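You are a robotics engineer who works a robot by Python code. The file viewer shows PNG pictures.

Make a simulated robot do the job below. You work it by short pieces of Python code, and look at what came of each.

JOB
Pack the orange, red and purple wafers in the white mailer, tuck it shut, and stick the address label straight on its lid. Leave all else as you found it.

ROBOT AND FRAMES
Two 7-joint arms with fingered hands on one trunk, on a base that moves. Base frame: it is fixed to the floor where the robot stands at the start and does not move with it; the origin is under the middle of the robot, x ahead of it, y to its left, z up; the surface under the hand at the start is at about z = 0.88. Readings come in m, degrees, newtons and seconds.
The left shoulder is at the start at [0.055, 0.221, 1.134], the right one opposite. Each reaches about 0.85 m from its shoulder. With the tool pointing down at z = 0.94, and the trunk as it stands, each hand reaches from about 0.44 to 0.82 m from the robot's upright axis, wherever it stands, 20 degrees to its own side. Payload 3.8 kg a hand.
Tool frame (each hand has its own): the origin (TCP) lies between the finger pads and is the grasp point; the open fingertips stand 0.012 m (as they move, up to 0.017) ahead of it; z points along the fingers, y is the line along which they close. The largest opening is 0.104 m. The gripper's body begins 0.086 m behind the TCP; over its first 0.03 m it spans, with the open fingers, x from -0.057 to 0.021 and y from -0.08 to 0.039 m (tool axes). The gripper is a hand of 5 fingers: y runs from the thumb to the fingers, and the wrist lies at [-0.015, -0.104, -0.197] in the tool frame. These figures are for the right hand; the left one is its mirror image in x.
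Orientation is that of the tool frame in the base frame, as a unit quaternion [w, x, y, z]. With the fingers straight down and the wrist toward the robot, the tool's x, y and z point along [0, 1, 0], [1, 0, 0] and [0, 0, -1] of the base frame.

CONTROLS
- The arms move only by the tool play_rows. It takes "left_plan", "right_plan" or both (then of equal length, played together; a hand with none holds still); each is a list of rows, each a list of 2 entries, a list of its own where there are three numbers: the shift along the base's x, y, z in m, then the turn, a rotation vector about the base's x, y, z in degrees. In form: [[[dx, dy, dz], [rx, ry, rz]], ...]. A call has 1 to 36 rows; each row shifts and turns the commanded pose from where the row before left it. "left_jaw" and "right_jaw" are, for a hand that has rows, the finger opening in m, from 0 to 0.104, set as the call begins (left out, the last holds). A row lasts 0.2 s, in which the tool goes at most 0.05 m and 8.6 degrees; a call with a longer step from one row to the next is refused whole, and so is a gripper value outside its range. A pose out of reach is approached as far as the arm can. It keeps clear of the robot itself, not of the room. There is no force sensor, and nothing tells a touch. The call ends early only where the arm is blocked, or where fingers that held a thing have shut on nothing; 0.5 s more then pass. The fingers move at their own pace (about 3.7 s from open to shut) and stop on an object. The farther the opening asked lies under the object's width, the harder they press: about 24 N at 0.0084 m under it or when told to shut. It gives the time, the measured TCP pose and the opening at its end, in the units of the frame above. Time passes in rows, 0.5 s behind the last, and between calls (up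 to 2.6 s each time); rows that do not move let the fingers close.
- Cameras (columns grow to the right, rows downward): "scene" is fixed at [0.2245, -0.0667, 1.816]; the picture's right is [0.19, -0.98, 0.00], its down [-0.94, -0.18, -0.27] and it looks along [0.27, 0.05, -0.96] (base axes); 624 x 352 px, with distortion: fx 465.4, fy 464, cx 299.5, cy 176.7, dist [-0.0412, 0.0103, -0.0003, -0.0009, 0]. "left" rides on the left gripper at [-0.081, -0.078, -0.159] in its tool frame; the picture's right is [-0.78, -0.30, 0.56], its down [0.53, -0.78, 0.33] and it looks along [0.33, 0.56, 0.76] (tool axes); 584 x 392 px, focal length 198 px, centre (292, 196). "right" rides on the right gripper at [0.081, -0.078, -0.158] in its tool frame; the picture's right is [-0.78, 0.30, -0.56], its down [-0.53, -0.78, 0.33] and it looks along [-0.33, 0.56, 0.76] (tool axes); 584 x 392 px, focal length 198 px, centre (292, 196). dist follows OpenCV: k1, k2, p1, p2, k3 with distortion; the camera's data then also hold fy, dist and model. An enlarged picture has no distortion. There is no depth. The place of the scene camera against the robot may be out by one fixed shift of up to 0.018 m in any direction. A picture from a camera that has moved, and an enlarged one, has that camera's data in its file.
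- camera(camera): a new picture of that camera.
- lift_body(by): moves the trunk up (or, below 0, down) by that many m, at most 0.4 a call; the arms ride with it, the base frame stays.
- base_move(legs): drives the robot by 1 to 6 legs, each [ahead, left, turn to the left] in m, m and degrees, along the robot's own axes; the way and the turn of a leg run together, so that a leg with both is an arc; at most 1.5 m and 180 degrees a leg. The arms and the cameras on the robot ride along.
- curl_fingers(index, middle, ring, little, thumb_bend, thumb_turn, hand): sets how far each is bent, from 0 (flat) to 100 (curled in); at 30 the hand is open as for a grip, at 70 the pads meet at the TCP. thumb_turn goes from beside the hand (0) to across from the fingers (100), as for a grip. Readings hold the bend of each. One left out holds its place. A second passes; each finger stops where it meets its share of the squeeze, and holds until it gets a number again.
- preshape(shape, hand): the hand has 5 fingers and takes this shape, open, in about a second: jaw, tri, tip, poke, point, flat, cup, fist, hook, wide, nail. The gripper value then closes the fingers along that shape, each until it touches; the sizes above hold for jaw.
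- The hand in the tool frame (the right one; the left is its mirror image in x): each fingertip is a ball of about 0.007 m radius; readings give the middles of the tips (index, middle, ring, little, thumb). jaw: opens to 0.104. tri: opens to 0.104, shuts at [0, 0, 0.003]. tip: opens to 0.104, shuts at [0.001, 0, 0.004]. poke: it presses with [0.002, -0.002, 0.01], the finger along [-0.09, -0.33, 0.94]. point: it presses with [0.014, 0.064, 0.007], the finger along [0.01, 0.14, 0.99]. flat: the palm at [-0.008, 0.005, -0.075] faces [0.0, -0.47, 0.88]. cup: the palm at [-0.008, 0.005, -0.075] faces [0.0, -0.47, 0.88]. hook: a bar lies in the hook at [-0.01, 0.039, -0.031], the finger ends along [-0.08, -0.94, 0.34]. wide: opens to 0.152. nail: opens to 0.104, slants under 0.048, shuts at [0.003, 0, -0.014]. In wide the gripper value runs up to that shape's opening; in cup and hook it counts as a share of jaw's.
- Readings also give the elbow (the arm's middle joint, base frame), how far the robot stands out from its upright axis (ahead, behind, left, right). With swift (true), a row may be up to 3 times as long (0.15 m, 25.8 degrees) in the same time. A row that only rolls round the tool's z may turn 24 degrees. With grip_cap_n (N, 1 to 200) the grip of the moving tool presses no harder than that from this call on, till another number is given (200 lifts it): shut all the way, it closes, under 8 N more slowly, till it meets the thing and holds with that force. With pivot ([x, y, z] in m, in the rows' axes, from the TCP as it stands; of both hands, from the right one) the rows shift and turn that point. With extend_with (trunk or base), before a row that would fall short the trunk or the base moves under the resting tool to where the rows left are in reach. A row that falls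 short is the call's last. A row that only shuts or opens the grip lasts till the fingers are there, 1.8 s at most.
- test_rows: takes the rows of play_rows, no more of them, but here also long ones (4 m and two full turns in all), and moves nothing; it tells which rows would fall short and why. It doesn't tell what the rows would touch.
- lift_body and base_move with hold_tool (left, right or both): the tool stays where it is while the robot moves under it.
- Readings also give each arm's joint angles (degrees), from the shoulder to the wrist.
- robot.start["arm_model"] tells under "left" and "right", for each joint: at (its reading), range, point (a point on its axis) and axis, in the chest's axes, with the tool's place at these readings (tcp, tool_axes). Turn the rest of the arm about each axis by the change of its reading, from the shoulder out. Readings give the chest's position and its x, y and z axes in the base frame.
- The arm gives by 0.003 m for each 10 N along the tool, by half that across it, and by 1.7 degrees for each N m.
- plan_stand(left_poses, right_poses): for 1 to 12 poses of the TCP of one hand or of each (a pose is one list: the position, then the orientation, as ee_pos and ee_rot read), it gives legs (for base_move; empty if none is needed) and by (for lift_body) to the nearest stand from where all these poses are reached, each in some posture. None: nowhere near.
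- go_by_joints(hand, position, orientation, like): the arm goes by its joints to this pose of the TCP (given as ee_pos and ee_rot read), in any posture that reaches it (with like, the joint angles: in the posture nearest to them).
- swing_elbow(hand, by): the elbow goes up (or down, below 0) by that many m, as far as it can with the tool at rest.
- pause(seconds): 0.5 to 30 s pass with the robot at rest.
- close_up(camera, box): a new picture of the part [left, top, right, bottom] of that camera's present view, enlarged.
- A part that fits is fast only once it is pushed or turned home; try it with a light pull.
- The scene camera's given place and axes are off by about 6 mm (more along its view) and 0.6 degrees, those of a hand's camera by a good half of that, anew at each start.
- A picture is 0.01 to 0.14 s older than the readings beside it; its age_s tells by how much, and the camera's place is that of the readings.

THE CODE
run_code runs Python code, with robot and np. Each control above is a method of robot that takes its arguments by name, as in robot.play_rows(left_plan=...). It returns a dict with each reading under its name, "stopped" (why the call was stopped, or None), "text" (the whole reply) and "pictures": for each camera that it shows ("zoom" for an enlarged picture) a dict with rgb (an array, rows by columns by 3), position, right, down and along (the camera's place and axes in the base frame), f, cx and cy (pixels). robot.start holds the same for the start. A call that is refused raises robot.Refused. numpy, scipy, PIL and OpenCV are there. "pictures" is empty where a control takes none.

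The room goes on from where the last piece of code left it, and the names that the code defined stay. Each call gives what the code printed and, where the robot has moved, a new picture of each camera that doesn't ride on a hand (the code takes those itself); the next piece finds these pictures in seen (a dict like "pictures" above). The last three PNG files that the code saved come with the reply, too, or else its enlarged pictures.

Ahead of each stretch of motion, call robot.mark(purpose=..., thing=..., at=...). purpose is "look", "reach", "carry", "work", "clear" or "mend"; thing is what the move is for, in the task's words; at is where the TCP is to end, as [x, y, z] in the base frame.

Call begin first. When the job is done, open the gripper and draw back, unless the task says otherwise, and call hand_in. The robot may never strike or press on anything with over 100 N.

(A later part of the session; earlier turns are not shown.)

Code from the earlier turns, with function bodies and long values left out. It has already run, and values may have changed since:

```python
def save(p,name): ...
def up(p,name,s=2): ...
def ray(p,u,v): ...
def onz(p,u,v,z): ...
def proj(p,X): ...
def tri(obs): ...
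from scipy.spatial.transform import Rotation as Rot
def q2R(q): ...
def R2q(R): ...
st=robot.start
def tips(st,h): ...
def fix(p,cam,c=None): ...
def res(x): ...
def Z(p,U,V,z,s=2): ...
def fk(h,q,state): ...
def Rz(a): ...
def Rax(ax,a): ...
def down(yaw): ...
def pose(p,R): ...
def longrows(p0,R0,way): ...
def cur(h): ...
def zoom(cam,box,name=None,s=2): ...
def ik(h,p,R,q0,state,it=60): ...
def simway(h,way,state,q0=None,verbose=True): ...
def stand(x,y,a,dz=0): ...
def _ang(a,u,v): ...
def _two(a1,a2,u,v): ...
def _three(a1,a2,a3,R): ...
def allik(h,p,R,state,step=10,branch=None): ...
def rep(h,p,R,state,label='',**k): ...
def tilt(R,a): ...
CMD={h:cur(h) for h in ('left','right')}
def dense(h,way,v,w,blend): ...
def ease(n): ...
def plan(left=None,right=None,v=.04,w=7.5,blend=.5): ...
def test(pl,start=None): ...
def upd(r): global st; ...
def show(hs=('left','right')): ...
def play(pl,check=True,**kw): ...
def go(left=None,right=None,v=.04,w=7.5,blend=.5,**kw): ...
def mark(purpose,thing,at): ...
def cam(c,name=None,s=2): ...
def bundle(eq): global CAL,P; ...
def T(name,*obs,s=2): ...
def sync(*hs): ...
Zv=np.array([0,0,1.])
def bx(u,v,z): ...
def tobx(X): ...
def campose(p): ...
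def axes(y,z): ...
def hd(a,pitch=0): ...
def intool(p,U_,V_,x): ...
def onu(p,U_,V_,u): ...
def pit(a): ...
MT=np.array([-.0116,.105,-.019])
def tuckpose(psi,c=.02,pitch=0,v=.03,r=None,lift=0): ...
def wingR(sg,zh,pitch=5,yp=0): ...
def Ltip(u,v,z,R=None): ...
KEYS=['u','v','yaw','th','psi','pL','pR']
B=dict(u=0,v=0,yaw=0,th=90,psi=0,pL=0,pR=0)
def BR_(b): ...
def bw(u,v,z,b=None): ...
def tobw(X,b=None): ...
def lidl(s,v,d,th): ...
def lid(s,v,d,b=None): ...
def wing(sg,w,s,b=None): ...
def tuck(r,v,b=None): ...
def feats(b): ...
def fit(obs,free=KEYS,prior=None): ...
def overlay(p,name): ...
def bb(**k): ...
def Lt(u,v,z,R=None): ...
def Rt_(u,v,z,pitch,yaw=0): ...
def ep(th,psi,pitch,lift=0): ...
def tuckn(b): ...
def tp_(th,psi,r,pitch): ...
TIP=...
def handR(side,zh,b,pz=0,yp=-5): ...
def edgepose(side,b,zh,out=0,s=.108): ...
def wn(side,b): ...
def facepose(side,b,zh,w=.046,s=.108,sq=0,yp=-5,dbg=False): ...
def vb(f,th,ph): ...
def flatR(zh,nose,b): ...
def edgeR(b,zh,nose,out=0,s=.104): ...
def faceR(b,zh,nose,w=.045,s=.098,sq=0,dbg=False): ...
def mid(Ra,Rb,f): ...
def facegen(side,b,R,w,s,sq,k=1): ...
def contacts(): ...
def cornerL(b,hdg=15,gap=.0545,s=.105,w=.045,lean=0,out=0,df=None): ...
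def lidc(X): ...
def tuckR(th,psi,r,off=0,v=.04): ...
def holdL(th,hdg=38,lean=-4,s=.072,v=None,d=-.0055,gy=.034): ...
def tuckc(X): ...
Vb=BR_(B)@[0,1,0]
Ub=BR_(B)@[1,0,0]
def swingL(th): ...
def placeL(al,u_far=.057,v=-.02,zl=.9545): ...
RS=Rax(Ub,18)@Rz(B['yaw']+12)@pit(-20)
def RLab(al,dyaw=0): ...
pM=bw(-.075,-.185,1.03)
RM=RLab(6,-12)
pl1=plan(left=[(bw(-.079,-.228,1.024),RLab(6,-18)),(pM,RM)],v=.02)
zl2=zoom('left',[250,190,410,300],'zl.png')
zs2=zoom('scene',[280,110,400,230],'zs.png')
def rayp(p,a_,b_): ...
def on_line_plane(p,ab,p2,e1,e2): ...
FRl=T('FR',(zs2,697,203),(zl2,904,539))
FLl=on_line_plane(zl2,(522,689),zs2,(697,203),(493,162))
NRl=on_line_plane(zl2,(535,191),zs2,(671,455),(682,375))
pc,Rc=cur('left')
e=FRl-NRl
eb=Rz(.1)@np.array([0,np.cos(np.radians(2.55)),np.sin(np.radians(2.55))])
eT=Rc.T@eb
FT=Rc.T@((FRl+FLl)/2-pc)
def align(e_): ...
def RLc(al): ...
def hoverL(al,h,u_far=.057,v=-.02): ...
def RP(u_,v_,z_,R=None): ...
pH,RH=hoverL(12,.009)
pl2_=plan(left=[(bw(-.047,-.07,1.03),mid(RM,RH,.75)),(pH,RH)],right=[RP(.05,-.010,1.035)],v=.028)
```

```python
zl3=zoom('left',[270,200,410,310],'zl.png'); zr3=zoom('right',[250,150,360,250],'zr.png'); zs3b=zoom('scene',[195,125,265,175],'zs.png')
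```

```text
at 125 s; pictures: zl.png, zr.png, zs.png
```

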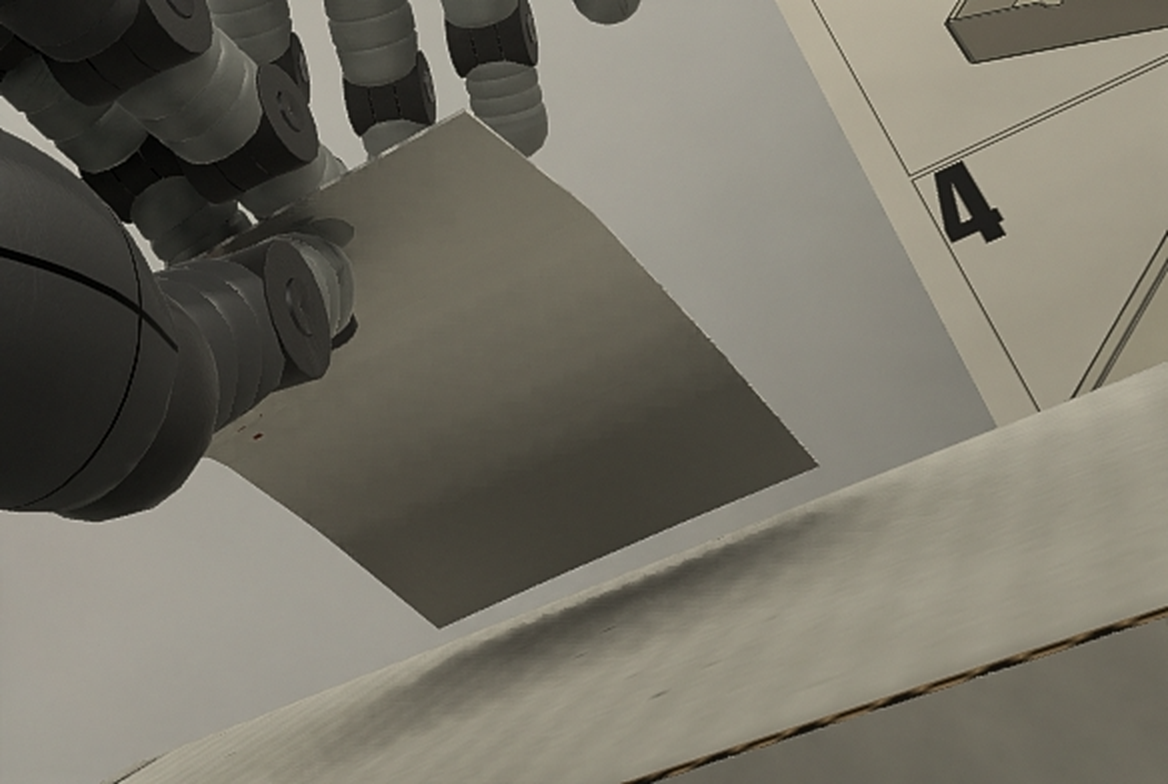

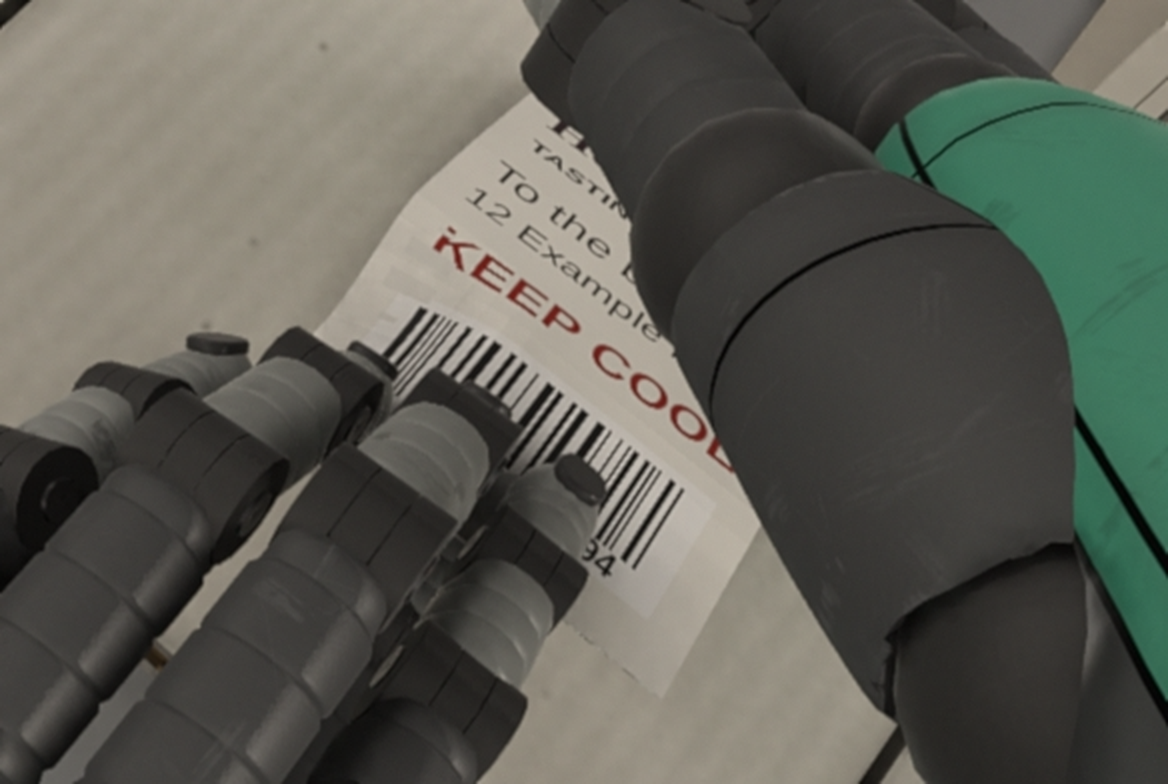

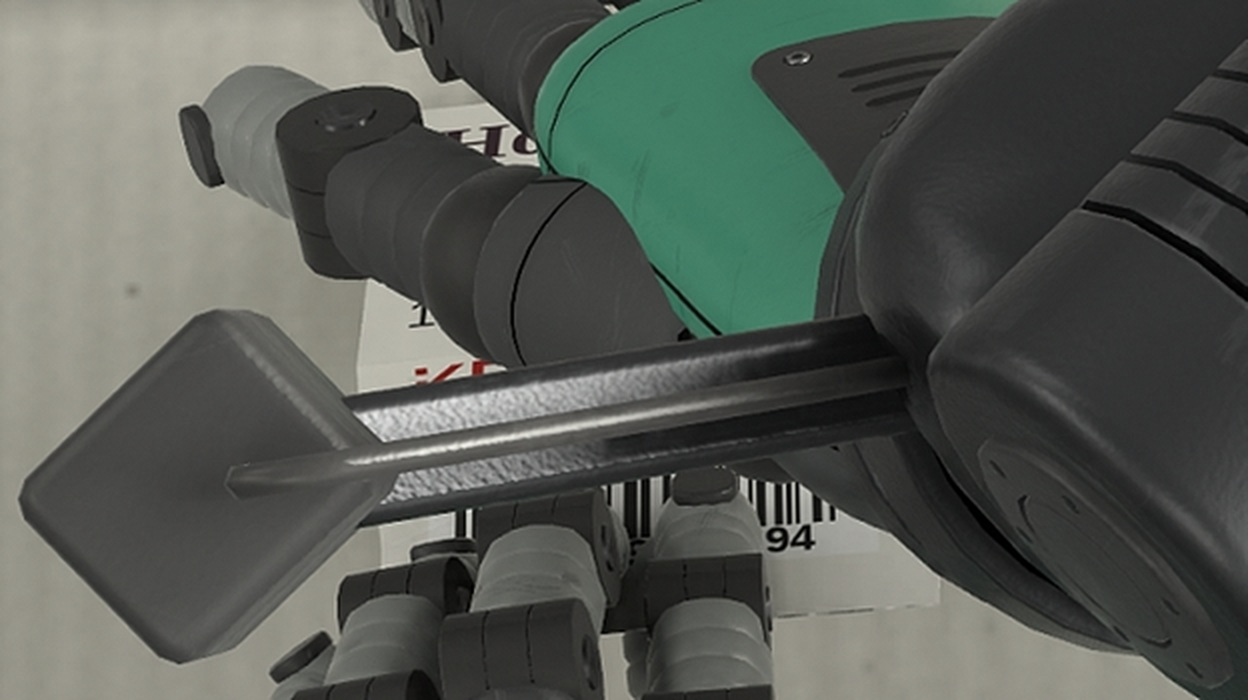

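```python
NR3=T('NR',(zl3,465,111),(zr3,663,697),(zs3b,940,605))
FL3=on_line_plane(zl3,(440,628),zs3b,(423,110),(487,102))
NM3=on_line_plane(zs3b,(605,634),zl3,(465,111),(322,189))
print('NR',tobw(NR3),'NM',tobw(NM3),'FL',tobw(FL3),np.linalg.norm(FL3-NR3))
o,d_=rayp(zl3,819,465)
ts=np.linspace(.2,.3,1001); Xs=o+ts[:,None]*d_/np.linalg.norm(d_)
i=np.argmin(abs(np.linalg.norm(Xs-NR3,axis=1)-.1142)); FR3=Xs[i]; print('FR',tobw(FR3),np.linalg.norm(FR3-FL3))
pc,Rc=cur('left')
for nm,X in (('FR',FR3),('FL',FL3),('NR',NR3)): print(nm,'tool',Rc.T@(X-pc))
K=T('left edge kink',(zr3,399,213),(zs3b,357,390)); print(tobw(K))
print(tobw(pc), tobw(pc+Rc@FT))
```

```text
NR [0.4526 0.0552 1.0191] [0.0001 0.0009 0.0008]
NR [-0.0394 -0.055   1.0191] NM [-0.0417 -0.0122  1.0188] FL [0.054  0.0233 0.9587] 0.136067482747603
FR [ 0.0584 -0.052   0.9602] 0.07551894923052806
FR tool [-0.0322 -0.0395  0.1027]
FL tool [ 0.0433 -0.0384  0.1002]
NR tool [-0.0347 -0.0029 -0.0055]
left edge kink [0.4698 0.1383 1.0045] [0.0003 0.0003]
[-0.0028  0.0215  1.0045]
[-0.0345 -0.0201  1.0193] [ 0.0554 -0.0172  0.9627]
at 125 s; pictures: none, as the robot has not moved
```

```python
p0,R0=CMD['left']; l0=tobw(p0); print(l0)
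off=np.array([.0005,-.0028,0])
def Lp(u_,z_,al): return bw(u_+(l0[0]+.0345),l0[1]+off[1],z_+.0005),Rz(-2.0)@RLc(al)
Lrows=[(bw(*(l0+off*.4)),Rz(-.8)@R0),Lp(-.034,1.0185,12),Lp(-.034,1.015,12),Lp(-.036,1.010,14),Lp(-.0385,1.004,17),Lp(-.041,.998,20),Lp(-.0425,.994,22)]
r0=np.array([.05,-.010,1.035]); r1=np.array([.046,-.009,.977])
Rrows=[RP(*(r0+(r1-r0)*t_)) for t_ in (.06,.2,.38,.58,.77,.92,1)]
pl4={'left':Lrows,'right':Rrows}; print(test(pl4))
mark('carry','address label',Lrows[-1][0])
play(pl4)
zl4=zoom('left',[220,170,420,320],'zl.png'); zr4=zoom('right',[230,130,380,270],'zr.png'); zs4=zoom('scene',[160,115,300,205],'zs.png')
print(st['left_fingertips'],tobw(cur('left')[0]))
```

```text
[-0.0331 -0.023   1.0199]
every row is in reach
t 126.6 stopped None
left [0.4431 0.0835 0.9936] err [-0.0008  0.0003 -0.0009] 0.2 deg w 0.0 q [55.3, 21.7, -73.6, 105.9, 126.8, 78.3, -92.8] elb [0.067, 0.3335, 0.9451]
right [0.4261 0.0799 0.9901] err [ 0.0001 -0.0002 -0.0008] 0.5 deg w 0.0001 q [113.8, 27.2, -101.4, 78.5, -73.7, 61.7, -144.2] elb [0.2305, -0.2823, 1.1984]
[[-0.0058, 0.0041, 0.004], [0.0112, 0.0054, 0.0045], [0.0274, 0.0031, -0.001], [0.043, 0.0016, -0.011], [0.0002, -0.0061, 0.0034]] [-0.0418 -0.0253  0.9936]
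at 127 s; pictures: scene, zl.png, zr.png, zs.png
```

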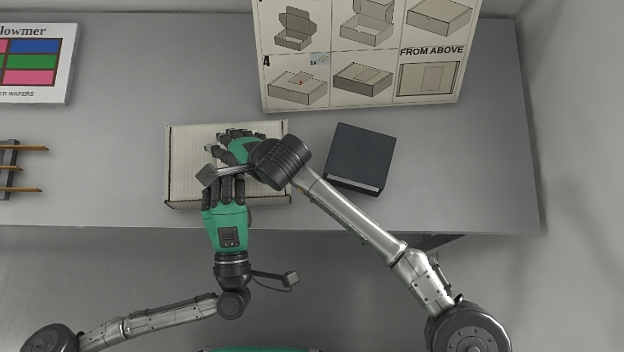

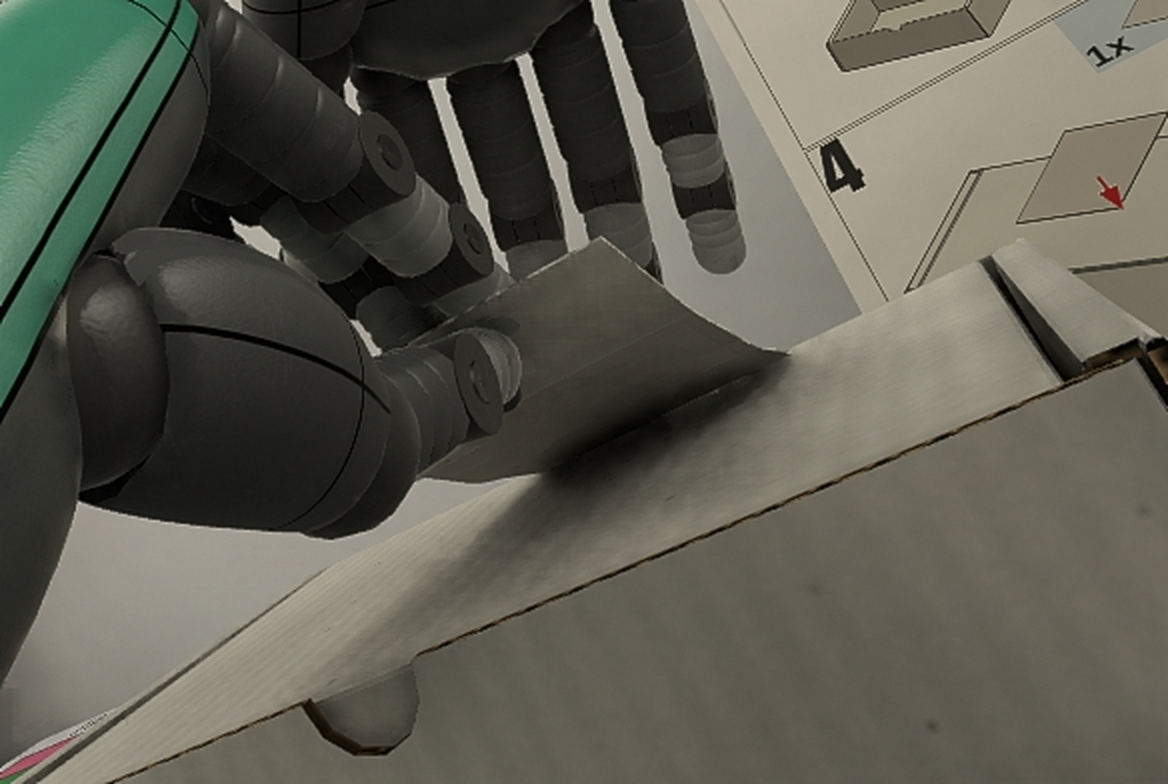

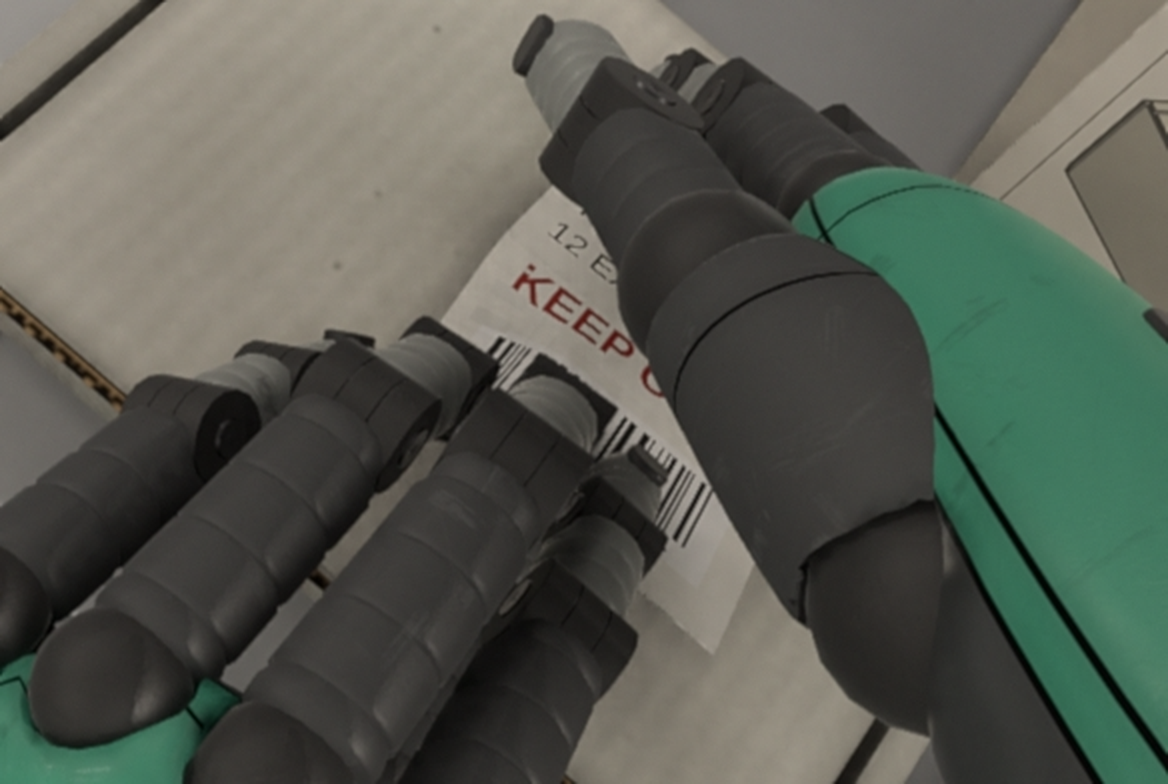

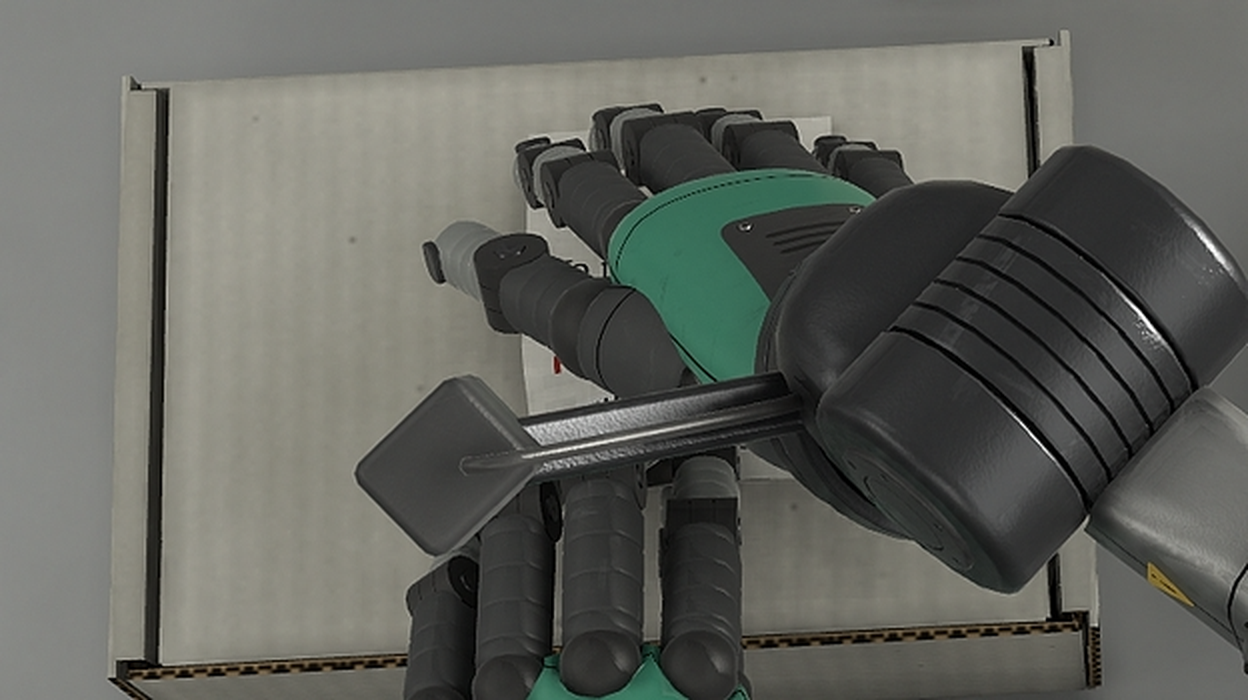

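```python
A=[tobw(Z(zs4,*q_,.955)) for q_ in ((529,132),(831,116),(172,84),(1023,41))]
print(A)
for i in (0,2):
    e=A[i]-A[i+1]; print(np.degrees(np.arctan2(-e[0],e[1])),np.linalg.norm(e))
print(tobw(T('NR',(zl4,601,238),(zr4,712,654))))
print([tobw(x) for x in tips(st,'right')])
```

```text
[array([0.0576, 0.0174, 0.955 ]), array([ 0.0579, -0.0589,  0.955 ]), array([0.0753, 0.1078, 0.955 ]), array([ 0.0758, -0.1083,  0.955 ])]
0.27409115667210976 0.07633076492971341
0.143384911122122 0.21605017342745228
NR [0.4448 0.0488 0.9983] [0.0013 0.0013]
[-0.0485 -0.0594  0.9983]
[array([0.0345, 0.0085, 0.9895]), array([ 0.0469, -0.0084,  0.9761]), array([ 0.0456, -0.0325,  0.9753]), array([ 0.0335, -0.0609,  0.9871]), array([0.0001, 0.019 , 1.0295])]
at 127 s; pictures: none, as the robot has not moved
```

```python
pl5={'right':[RP(.0455,-.009,z_) for z_ in (.972,.966,.9625,.9603,.9603)]}
mark('work','address label',pl5['right'][-1][0])
play(pl5)
print([tobw(x) for x in tips(st,'right')],st['right_bend'])
zl5=zoom('left',[220,170,420,320],'zl.png'); zs5=zoom('scene',[160,115,300,205],'zs.png')
# profile of the label's right edge while it hung free
def edge_pts(p,pts,v0,v1):
    out=[]
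    for q_ in pts:
        o,d_=rayp(p,*q_); nn=np.cross(v1-v0,Zv); out.append(o+d_*((v0-o)@nn)/(d_@nn))
    return np.array(out)
E=edge_pts(zl3,[(465,111),(530,158),(575,196),(597,217),(662,287),(725,355),(752,387),(819,465)],NR3,FR3)
print(np.cumsum(np.linalg.norm(np.diff(E,axis=0),axis=1)),[round(float(np.degrees(np.arcsin(e[2]/np.linalg.norm(e))))) for e in np.diff(E,axis=0)])
```

```text
t 128.1 stopped None
right [0.424  0.0793 0.9757] err [-0.0015 -0.0007  0.0015] 0.6 deg w 0.0001 q [112.7, 27.8, -102.1, 80.0, -75.2, 59.8, -143.4] elb [0.2348, -0.2849, 1.193]
[array([0.0323, 0.0086, 0.9759]), array([ 0.0445, -0.0076,  0.9642]), array([ 0.0436, -0.0311,  0.9627]), array([ 0.0314, -0.0608,  0.9735]), array([-0.0025,  0.019 ,  1.0156])] [0.0, 0.0, 0.0, 1.0, 32.0, 0.0]
[0.0188 0.0326 0.0394 0.0596 0.0812 0.0905 0.1155] [-17, -22, -27, -34, -34, -40, -38]
at 128 s; pictures: scene, zl.png, zs.png
```

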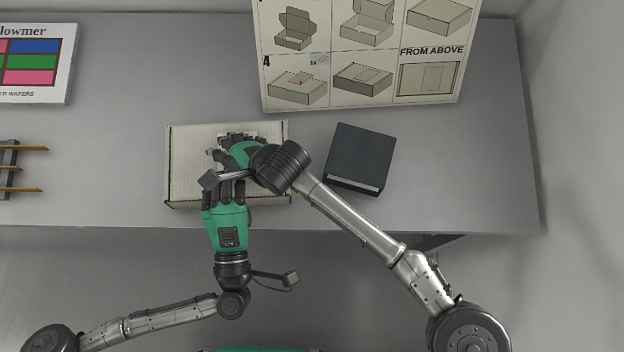

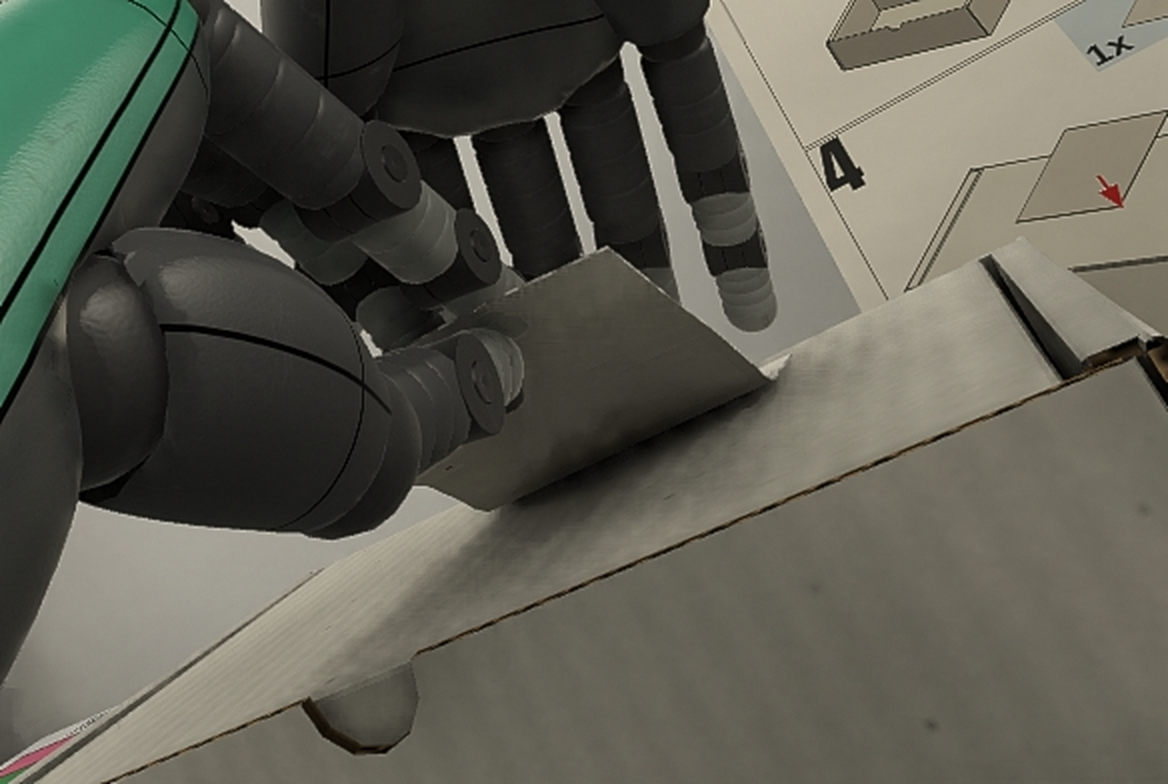

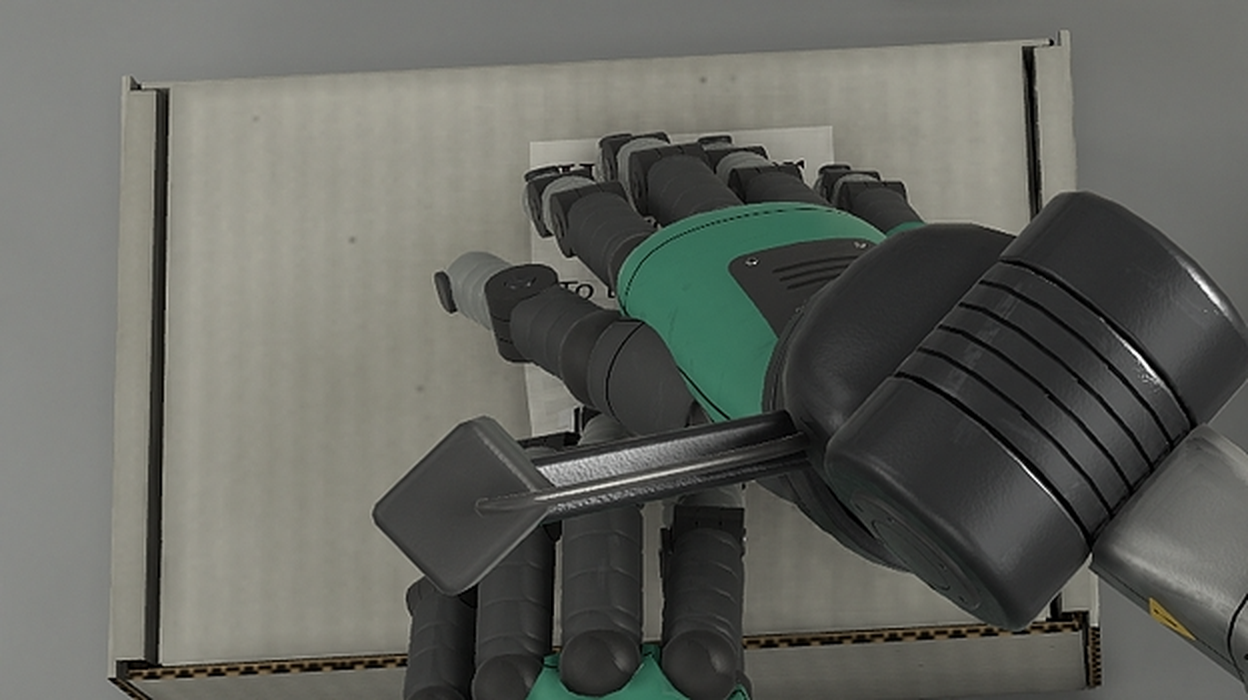

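```python
p0,R0=CMD['left']; l0=tobw(p0)
pE=bw(-.135,.17,1.04)
pl6=plan(left=[(bw(l0[0]-.022,l0[1],l0[2]+.004),R0),(bw(l0[0]-.06,l0[1]+.004,l0[2]+.016),R0),(pE,Rz(8)@R0)],v=.03)
pl6['left']=[(p0,R0)]*2+[(bw(l0[0]-.002,l0[1],l0[2]+.001),R0)]+pl6['left']
for p_,R_ in pl6['left']: print(tobw(p_))
print(test(pl6))
mark('clear','address label',pE)
play(pl6,left_jaw=.016)
zl6=cam('left','l.png'); zr6=zoom('right',[200,110,380,290],'zr.png'); zs6=zoom('scene',[160,115,300,205],'zs.png')
```

```text
[-0.0411 -0.0258  0.9945]
[-0.0411 -0.0258  0.9945]
[-0.0431 -0.0258  0.9955]
[-0.0495 -0.0256  0.9962]
[-0.0689 -0.0247  1.0008]
[-0.0933 -0.019   1.0084]
[-0.1049  0.0015  1.014 ]
[-0.1101  0.0293  1.0184]
[-0.1151  0.0575  1.0227]
[-0.1201  0.0856  1.027 ]
[-0.1251  0.1137  1.0313]
[-0.13    0.1419  1.0357]
[-0.1335  0.1616  1.0387]
[-0.135  0.17   1.04 ]
every row is in reach
t 132.2 stopped None
left [0.3055 0.2499 1.0407] err [-0.0003 -0.0009  0.0007] 0.2 deg w 0.0186 q [45.9, 60.3, -66.4, 143.7, 131.7, 87.9, -92.2] elb [-0.0618, 0.4686, 1.0082]
at 132 s; pictures: scene, l.png, zr.png, zs.png
```

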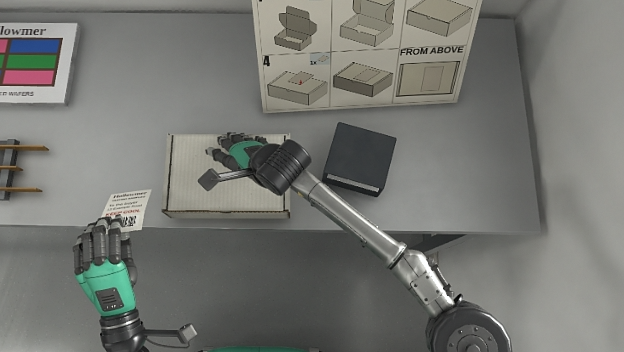

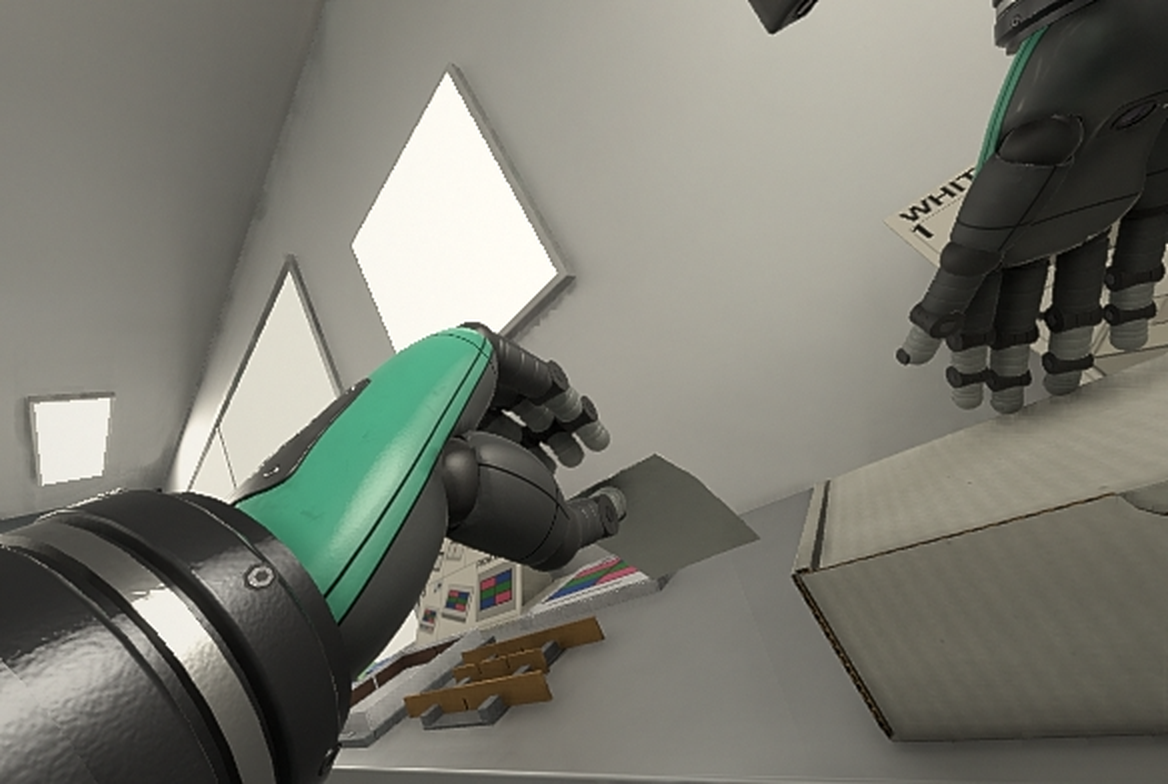

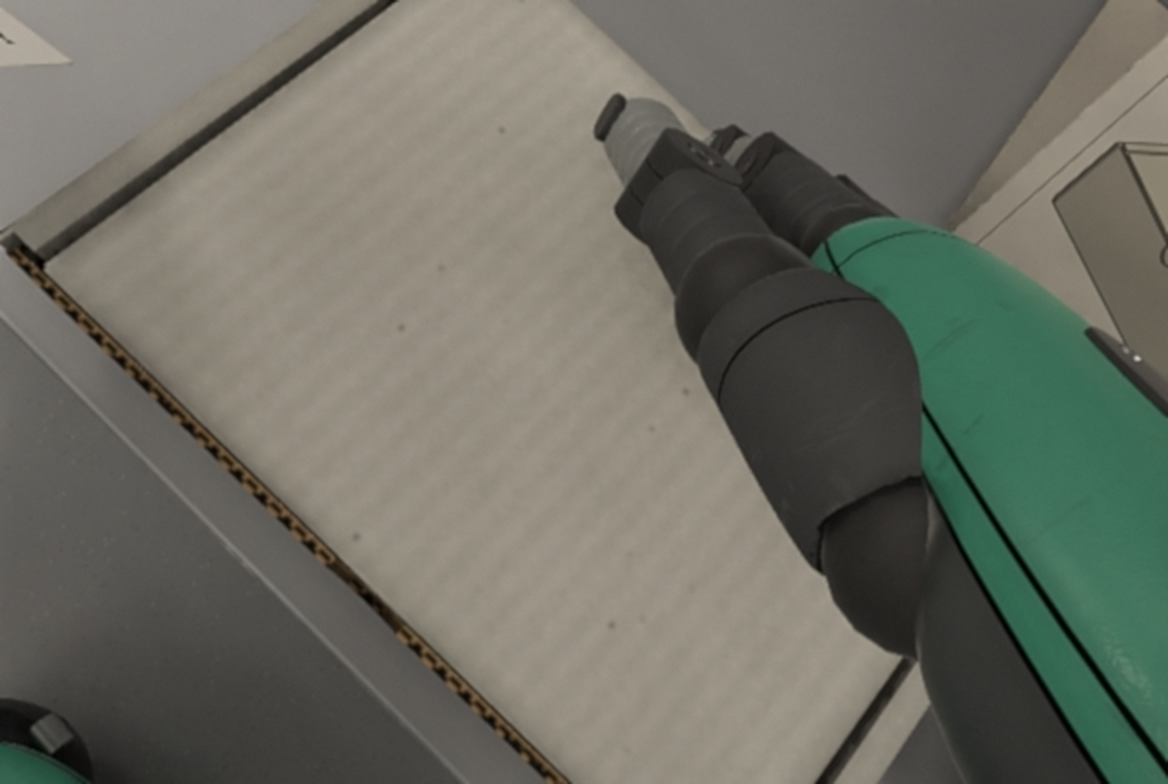

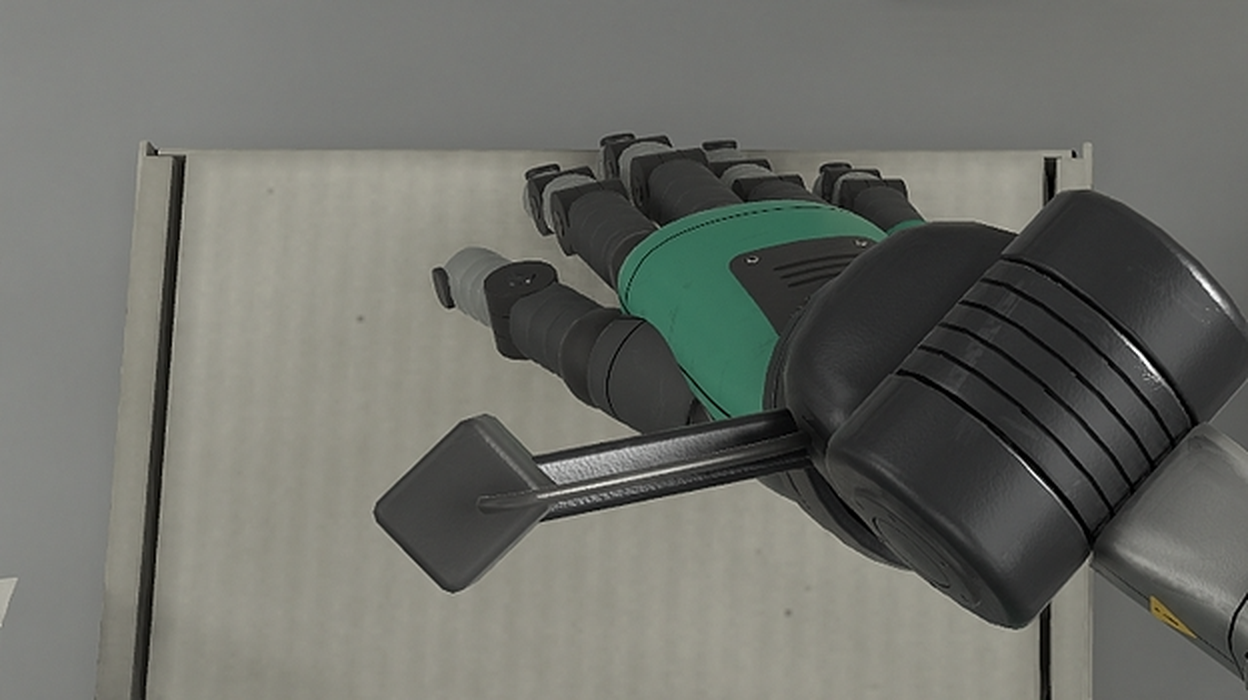

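```python
print(st['text'][:1300])
zl7=zoom('left',[265,215,385,295],'zl.png'); zs7=zoom('scene',[70,180,170,250],'zs.png'); pr7=cam('right','r.png')
```

```text
time: 132.2
left_ee_pos: [0.3055, 0.2499, 1.0407]
left_ee_rot: [0.325, 0.455, 0.694, 0.454]
left_width: 0.0186
left_shape: jaw
left_bend: [63.0, 64.0, 64.0, 64.0, 62.0, 100.0]
left_fingertips: [[-0.0063, 0.0156, 0.0039], [0.0107, 0.0146, 0.0037], [0.0272, 0.0147, 0.0002], [0.0432, 0.0165, -0.0119], [-0.0008, -0.0188, 0.0032]]
left_joint angles: [45.9, 60.3, -66.4, 143.7, 131.7, 87.9, -92.2]
left_elbow: [-0.0618, 0.4686, 1.0082]
right_ee_pos: [0.4243, 0.0792, 0.9756]
right_ee_rot: [-0.198, 0.495, 0.845, -0.039]
right_width: 0.0001
right_shape: flat
right_bend: [0.0, 0.0, 0.0, 1.0, 32.0, 0.0]
right_fingertips: [[0.0111, 0.0959, -0.024], [-0.0103, 0.1059, -0.0189], [-0.0328, 0.0984, -0.0243], [-0.054, 0.0752, -0.0365], [0.0409, 0.0564, -0.0473]]
right_joint angles: [112.6, 27.8, -102.1, 79.9, -75.1, 59.8, -143.5]
right_elbow: [0.2348, -0.2849, 1.193]
left joints allow a turn about the tool's z of: [0.0, -110.0]
trunk travel left (down, up): [-0.214, 0.243]
robot x, y, heading: [-0.144, -0.0137, 10.1]
stands out: [0.688, 0.355, 0.523, 0.405]
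chest position: [-0.1262, -0.0116, 1.1401]
chest axes: [[0.9724, 0.174, -0.1552], [-0.1761, 0.9844, 0.0], [0.1528, 0.0273, 0.9879]]
at 132 s; pictures: zl.png, zs.png, r.png
```

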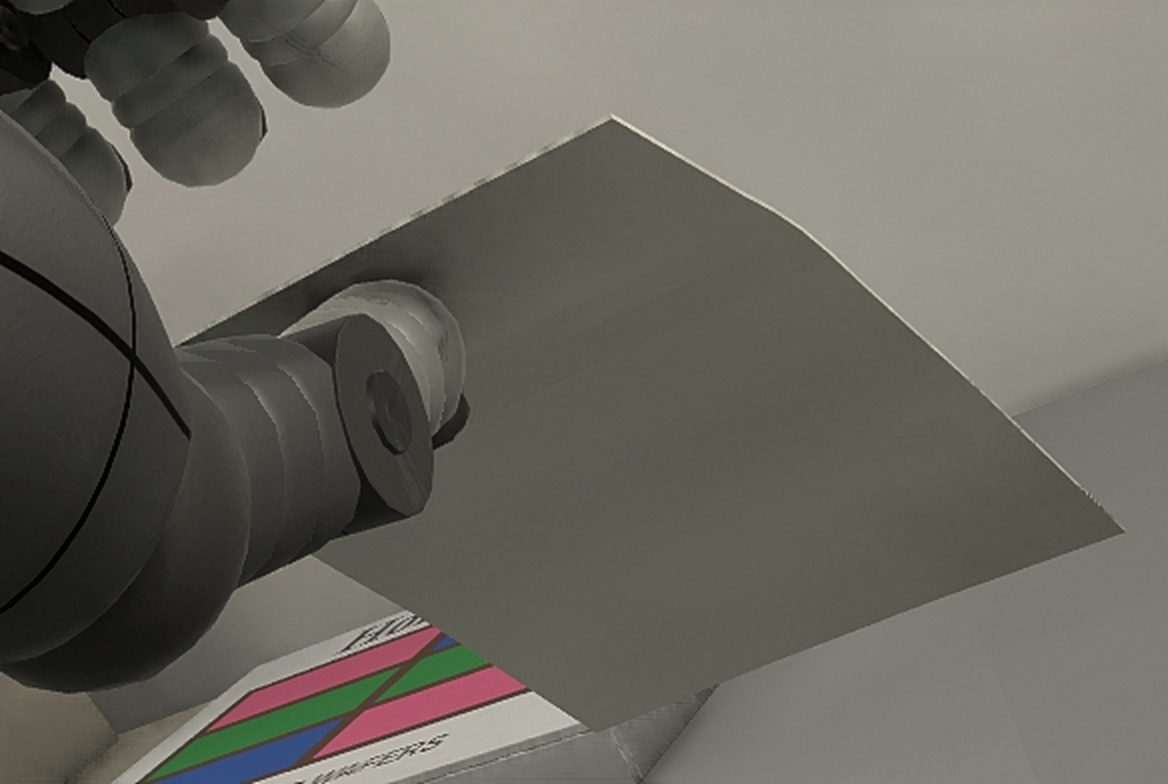

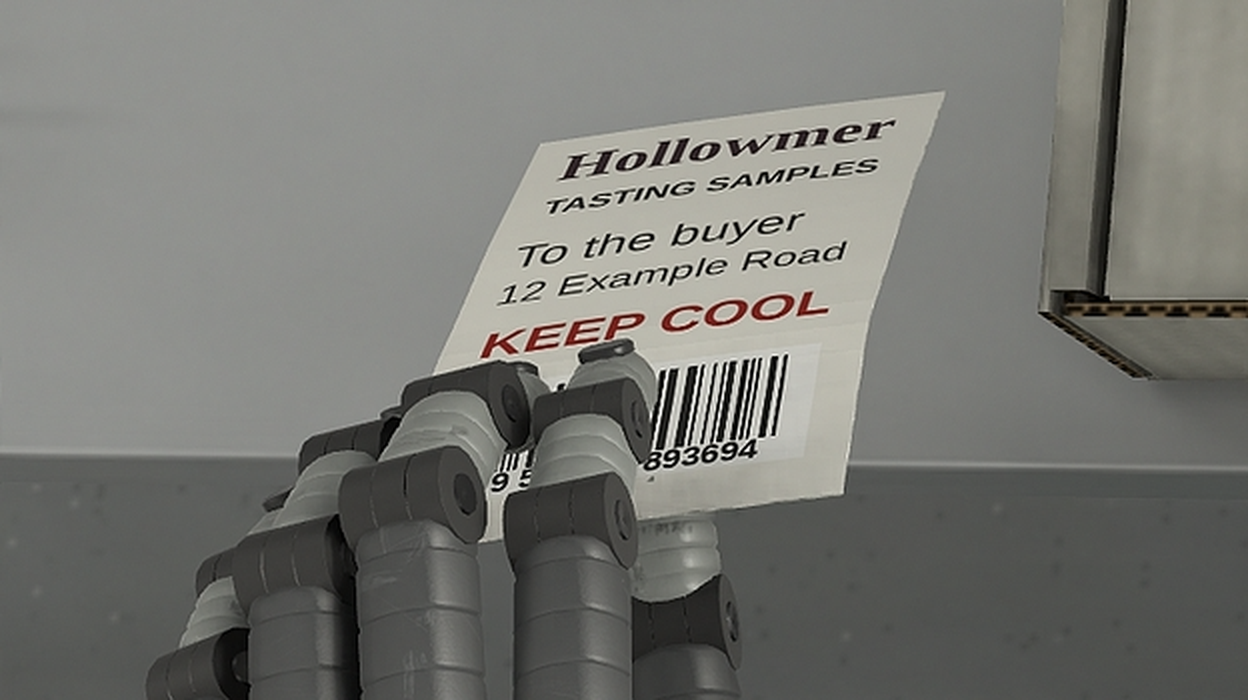

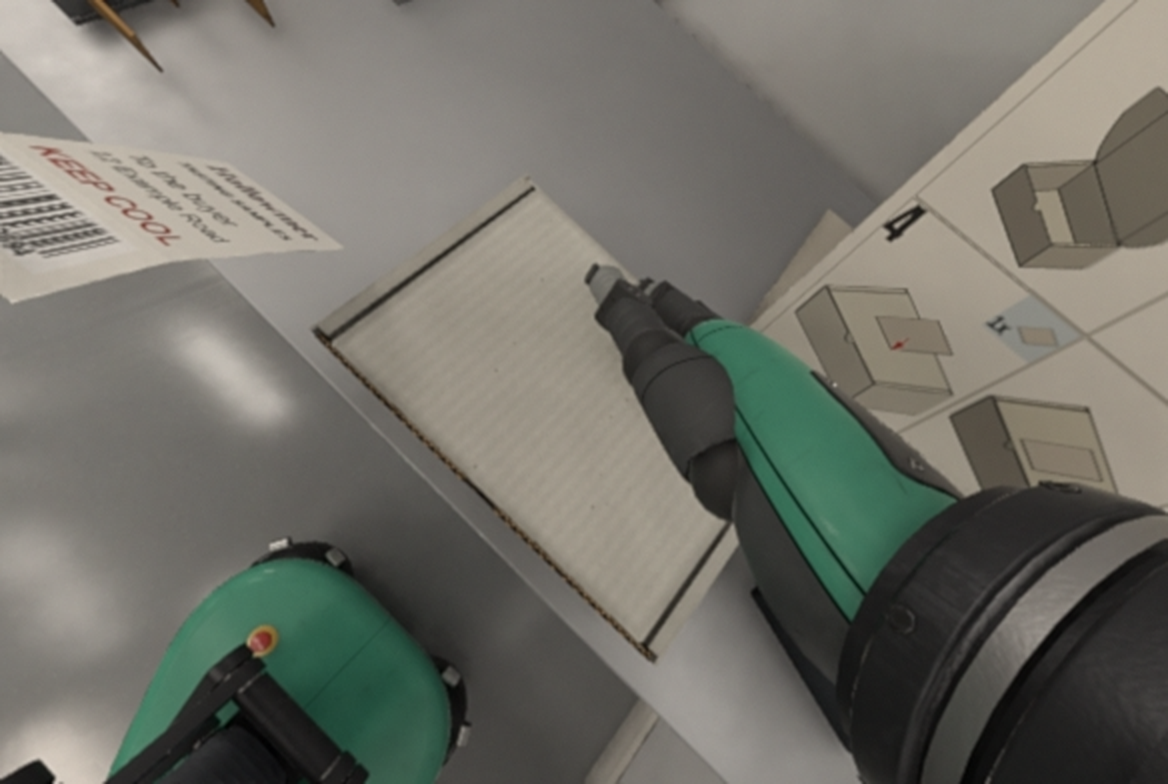

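```python
pc,Rc=cur('left')
NR7=T('NR',(zl7,612,116),(zs7,844,495)); FR7=T('FR',(zl7,1126,532),(zs7,946,92)); FL7=T('FL',(zl7,598,734),(zs7,540,143))
NM7=on_line_plane(zs7,(482,542),zl7,(612,116),(180,345))
H7=edge_pts(zl7,[(795,224),(975,383)],NR7,FR7)
for nm,X in (('NR',NR7),('NM',NM7),('H1',H7[0]),('H2',H7[1]),('FR',FR7),('FL',FL7)): print(nm,'tool',Rc.T@(X-pc),np.linalg.norm(X-NR7))
B_prev=dict(B)
zb=zoom('scene',[150,120,310,230],'zb.png')
print(tobw(Z(zs7,1000,465,.883)))
```

```text
NR [0.3072 0.212  1.034 ] [0.0007 0.0007]
FR [0.3914 0.2399 0.9635] [0.0008 0.0008]
FL [0.368  0.3125 0.9625] [0.0012 0.0012]
NR tool [-0.0355 -0.0122 -0.0087] 0.0
NM tool [ 0.026  -0.0091 -0.0059] 0.061655678332394936
H1 tool [-0.037  -0.0159  0.0296] 0.03857228869671699
H2 tool [-0.038  -0.0288  0.0679] 0.07841144294129987
FR tool [-0.0385 -0.0443  0.0999] 0.11334426979804535
FL tool [ 0.0375 -0.0405  0.1043] 0.13754812600155333
[-0.1117  0.1513  0.883 ]
at 132 s; pictures: zb.png
```

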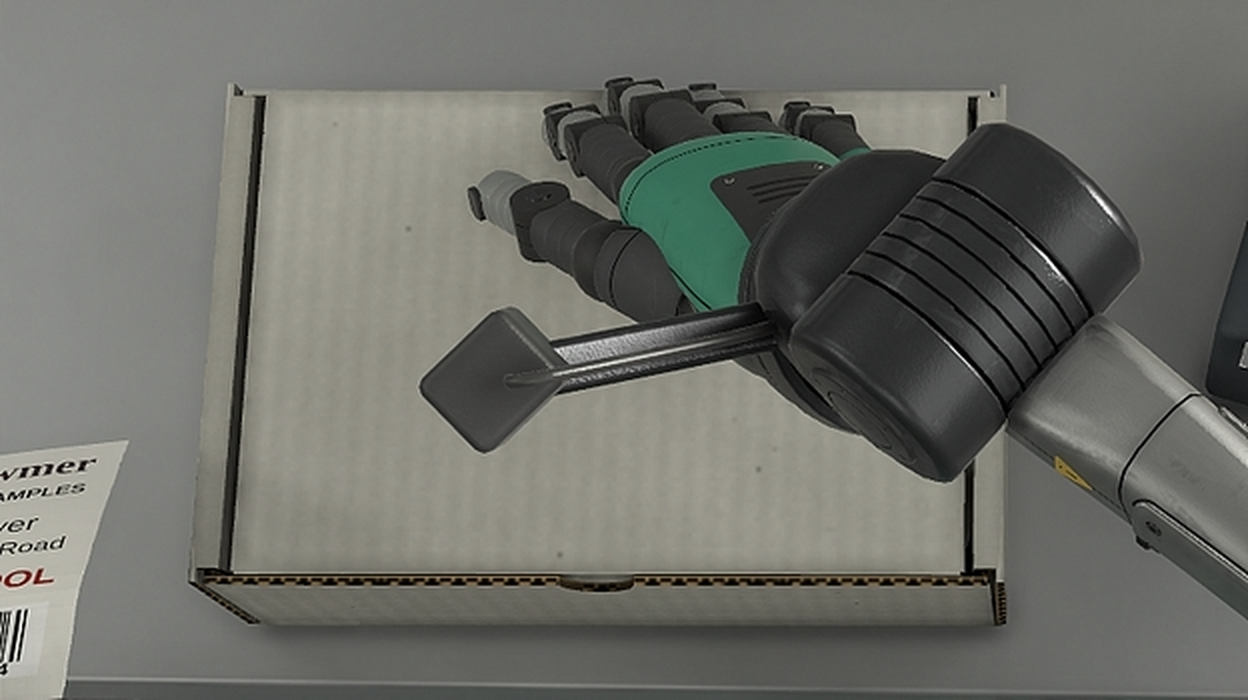

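```python
fit([(zb,'FL',191,581),(zb,'FR',1003,580),(zb,'BL',229,86),(zb,'BR',1006,88),(zb,'FLb',252,624),(zb,'FRb',1006,625)],free=KEYS[:3])
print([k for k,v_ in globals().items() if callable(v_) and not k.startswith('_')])
print({k:np.round(v_,4).tolist() for k,v_ in TIP.items()} if isinstance(TIP,dict) else TIP)
zl8=zoom('left',[200,150,330,300],'zl.png'); zs8=zoom('scene',[50,200,190,345],'zs.png')
```

```text
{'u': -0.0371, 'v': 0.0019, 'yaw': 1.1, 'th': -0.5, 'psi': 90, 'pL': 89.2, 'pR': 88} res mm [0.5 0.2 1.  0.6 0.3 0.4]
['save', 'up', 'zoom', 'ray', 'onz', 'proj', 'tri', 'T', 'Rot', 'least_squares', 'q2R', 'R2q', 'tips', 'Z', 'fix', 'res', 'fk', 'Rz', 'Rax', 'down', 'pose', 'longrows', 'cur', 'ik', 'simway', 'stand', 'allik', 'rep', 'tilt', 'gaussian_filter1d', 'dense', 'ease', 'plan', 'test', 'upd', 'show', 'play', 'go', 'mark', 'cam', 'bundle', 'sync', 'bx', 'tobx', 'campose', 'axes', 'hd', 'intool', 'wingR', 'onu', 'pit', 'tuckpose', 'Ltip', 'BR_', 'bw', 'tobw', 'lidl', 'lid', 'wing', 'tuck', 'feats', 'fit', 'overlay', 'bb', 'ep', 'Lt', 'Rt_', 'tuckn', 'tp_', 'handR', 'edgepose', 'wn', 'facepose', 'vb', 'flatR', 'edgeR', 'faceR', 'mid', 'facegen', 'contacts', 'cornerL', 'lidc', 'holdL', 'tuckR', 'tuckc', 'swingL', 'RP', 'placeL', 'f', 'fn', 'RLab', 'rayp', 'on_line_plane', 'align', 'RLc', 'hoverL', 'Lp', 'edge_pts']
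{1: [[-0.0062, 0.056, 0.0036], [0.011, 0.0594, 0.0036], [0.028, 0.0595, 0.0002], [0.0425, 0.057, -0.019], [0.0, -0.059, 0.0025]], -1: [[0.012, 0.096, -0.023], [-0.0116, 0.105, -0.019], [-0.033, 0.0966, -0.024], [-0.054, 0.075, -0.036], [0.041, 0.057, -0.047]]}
at 132 s; pictures: zl.png, zs.png
```

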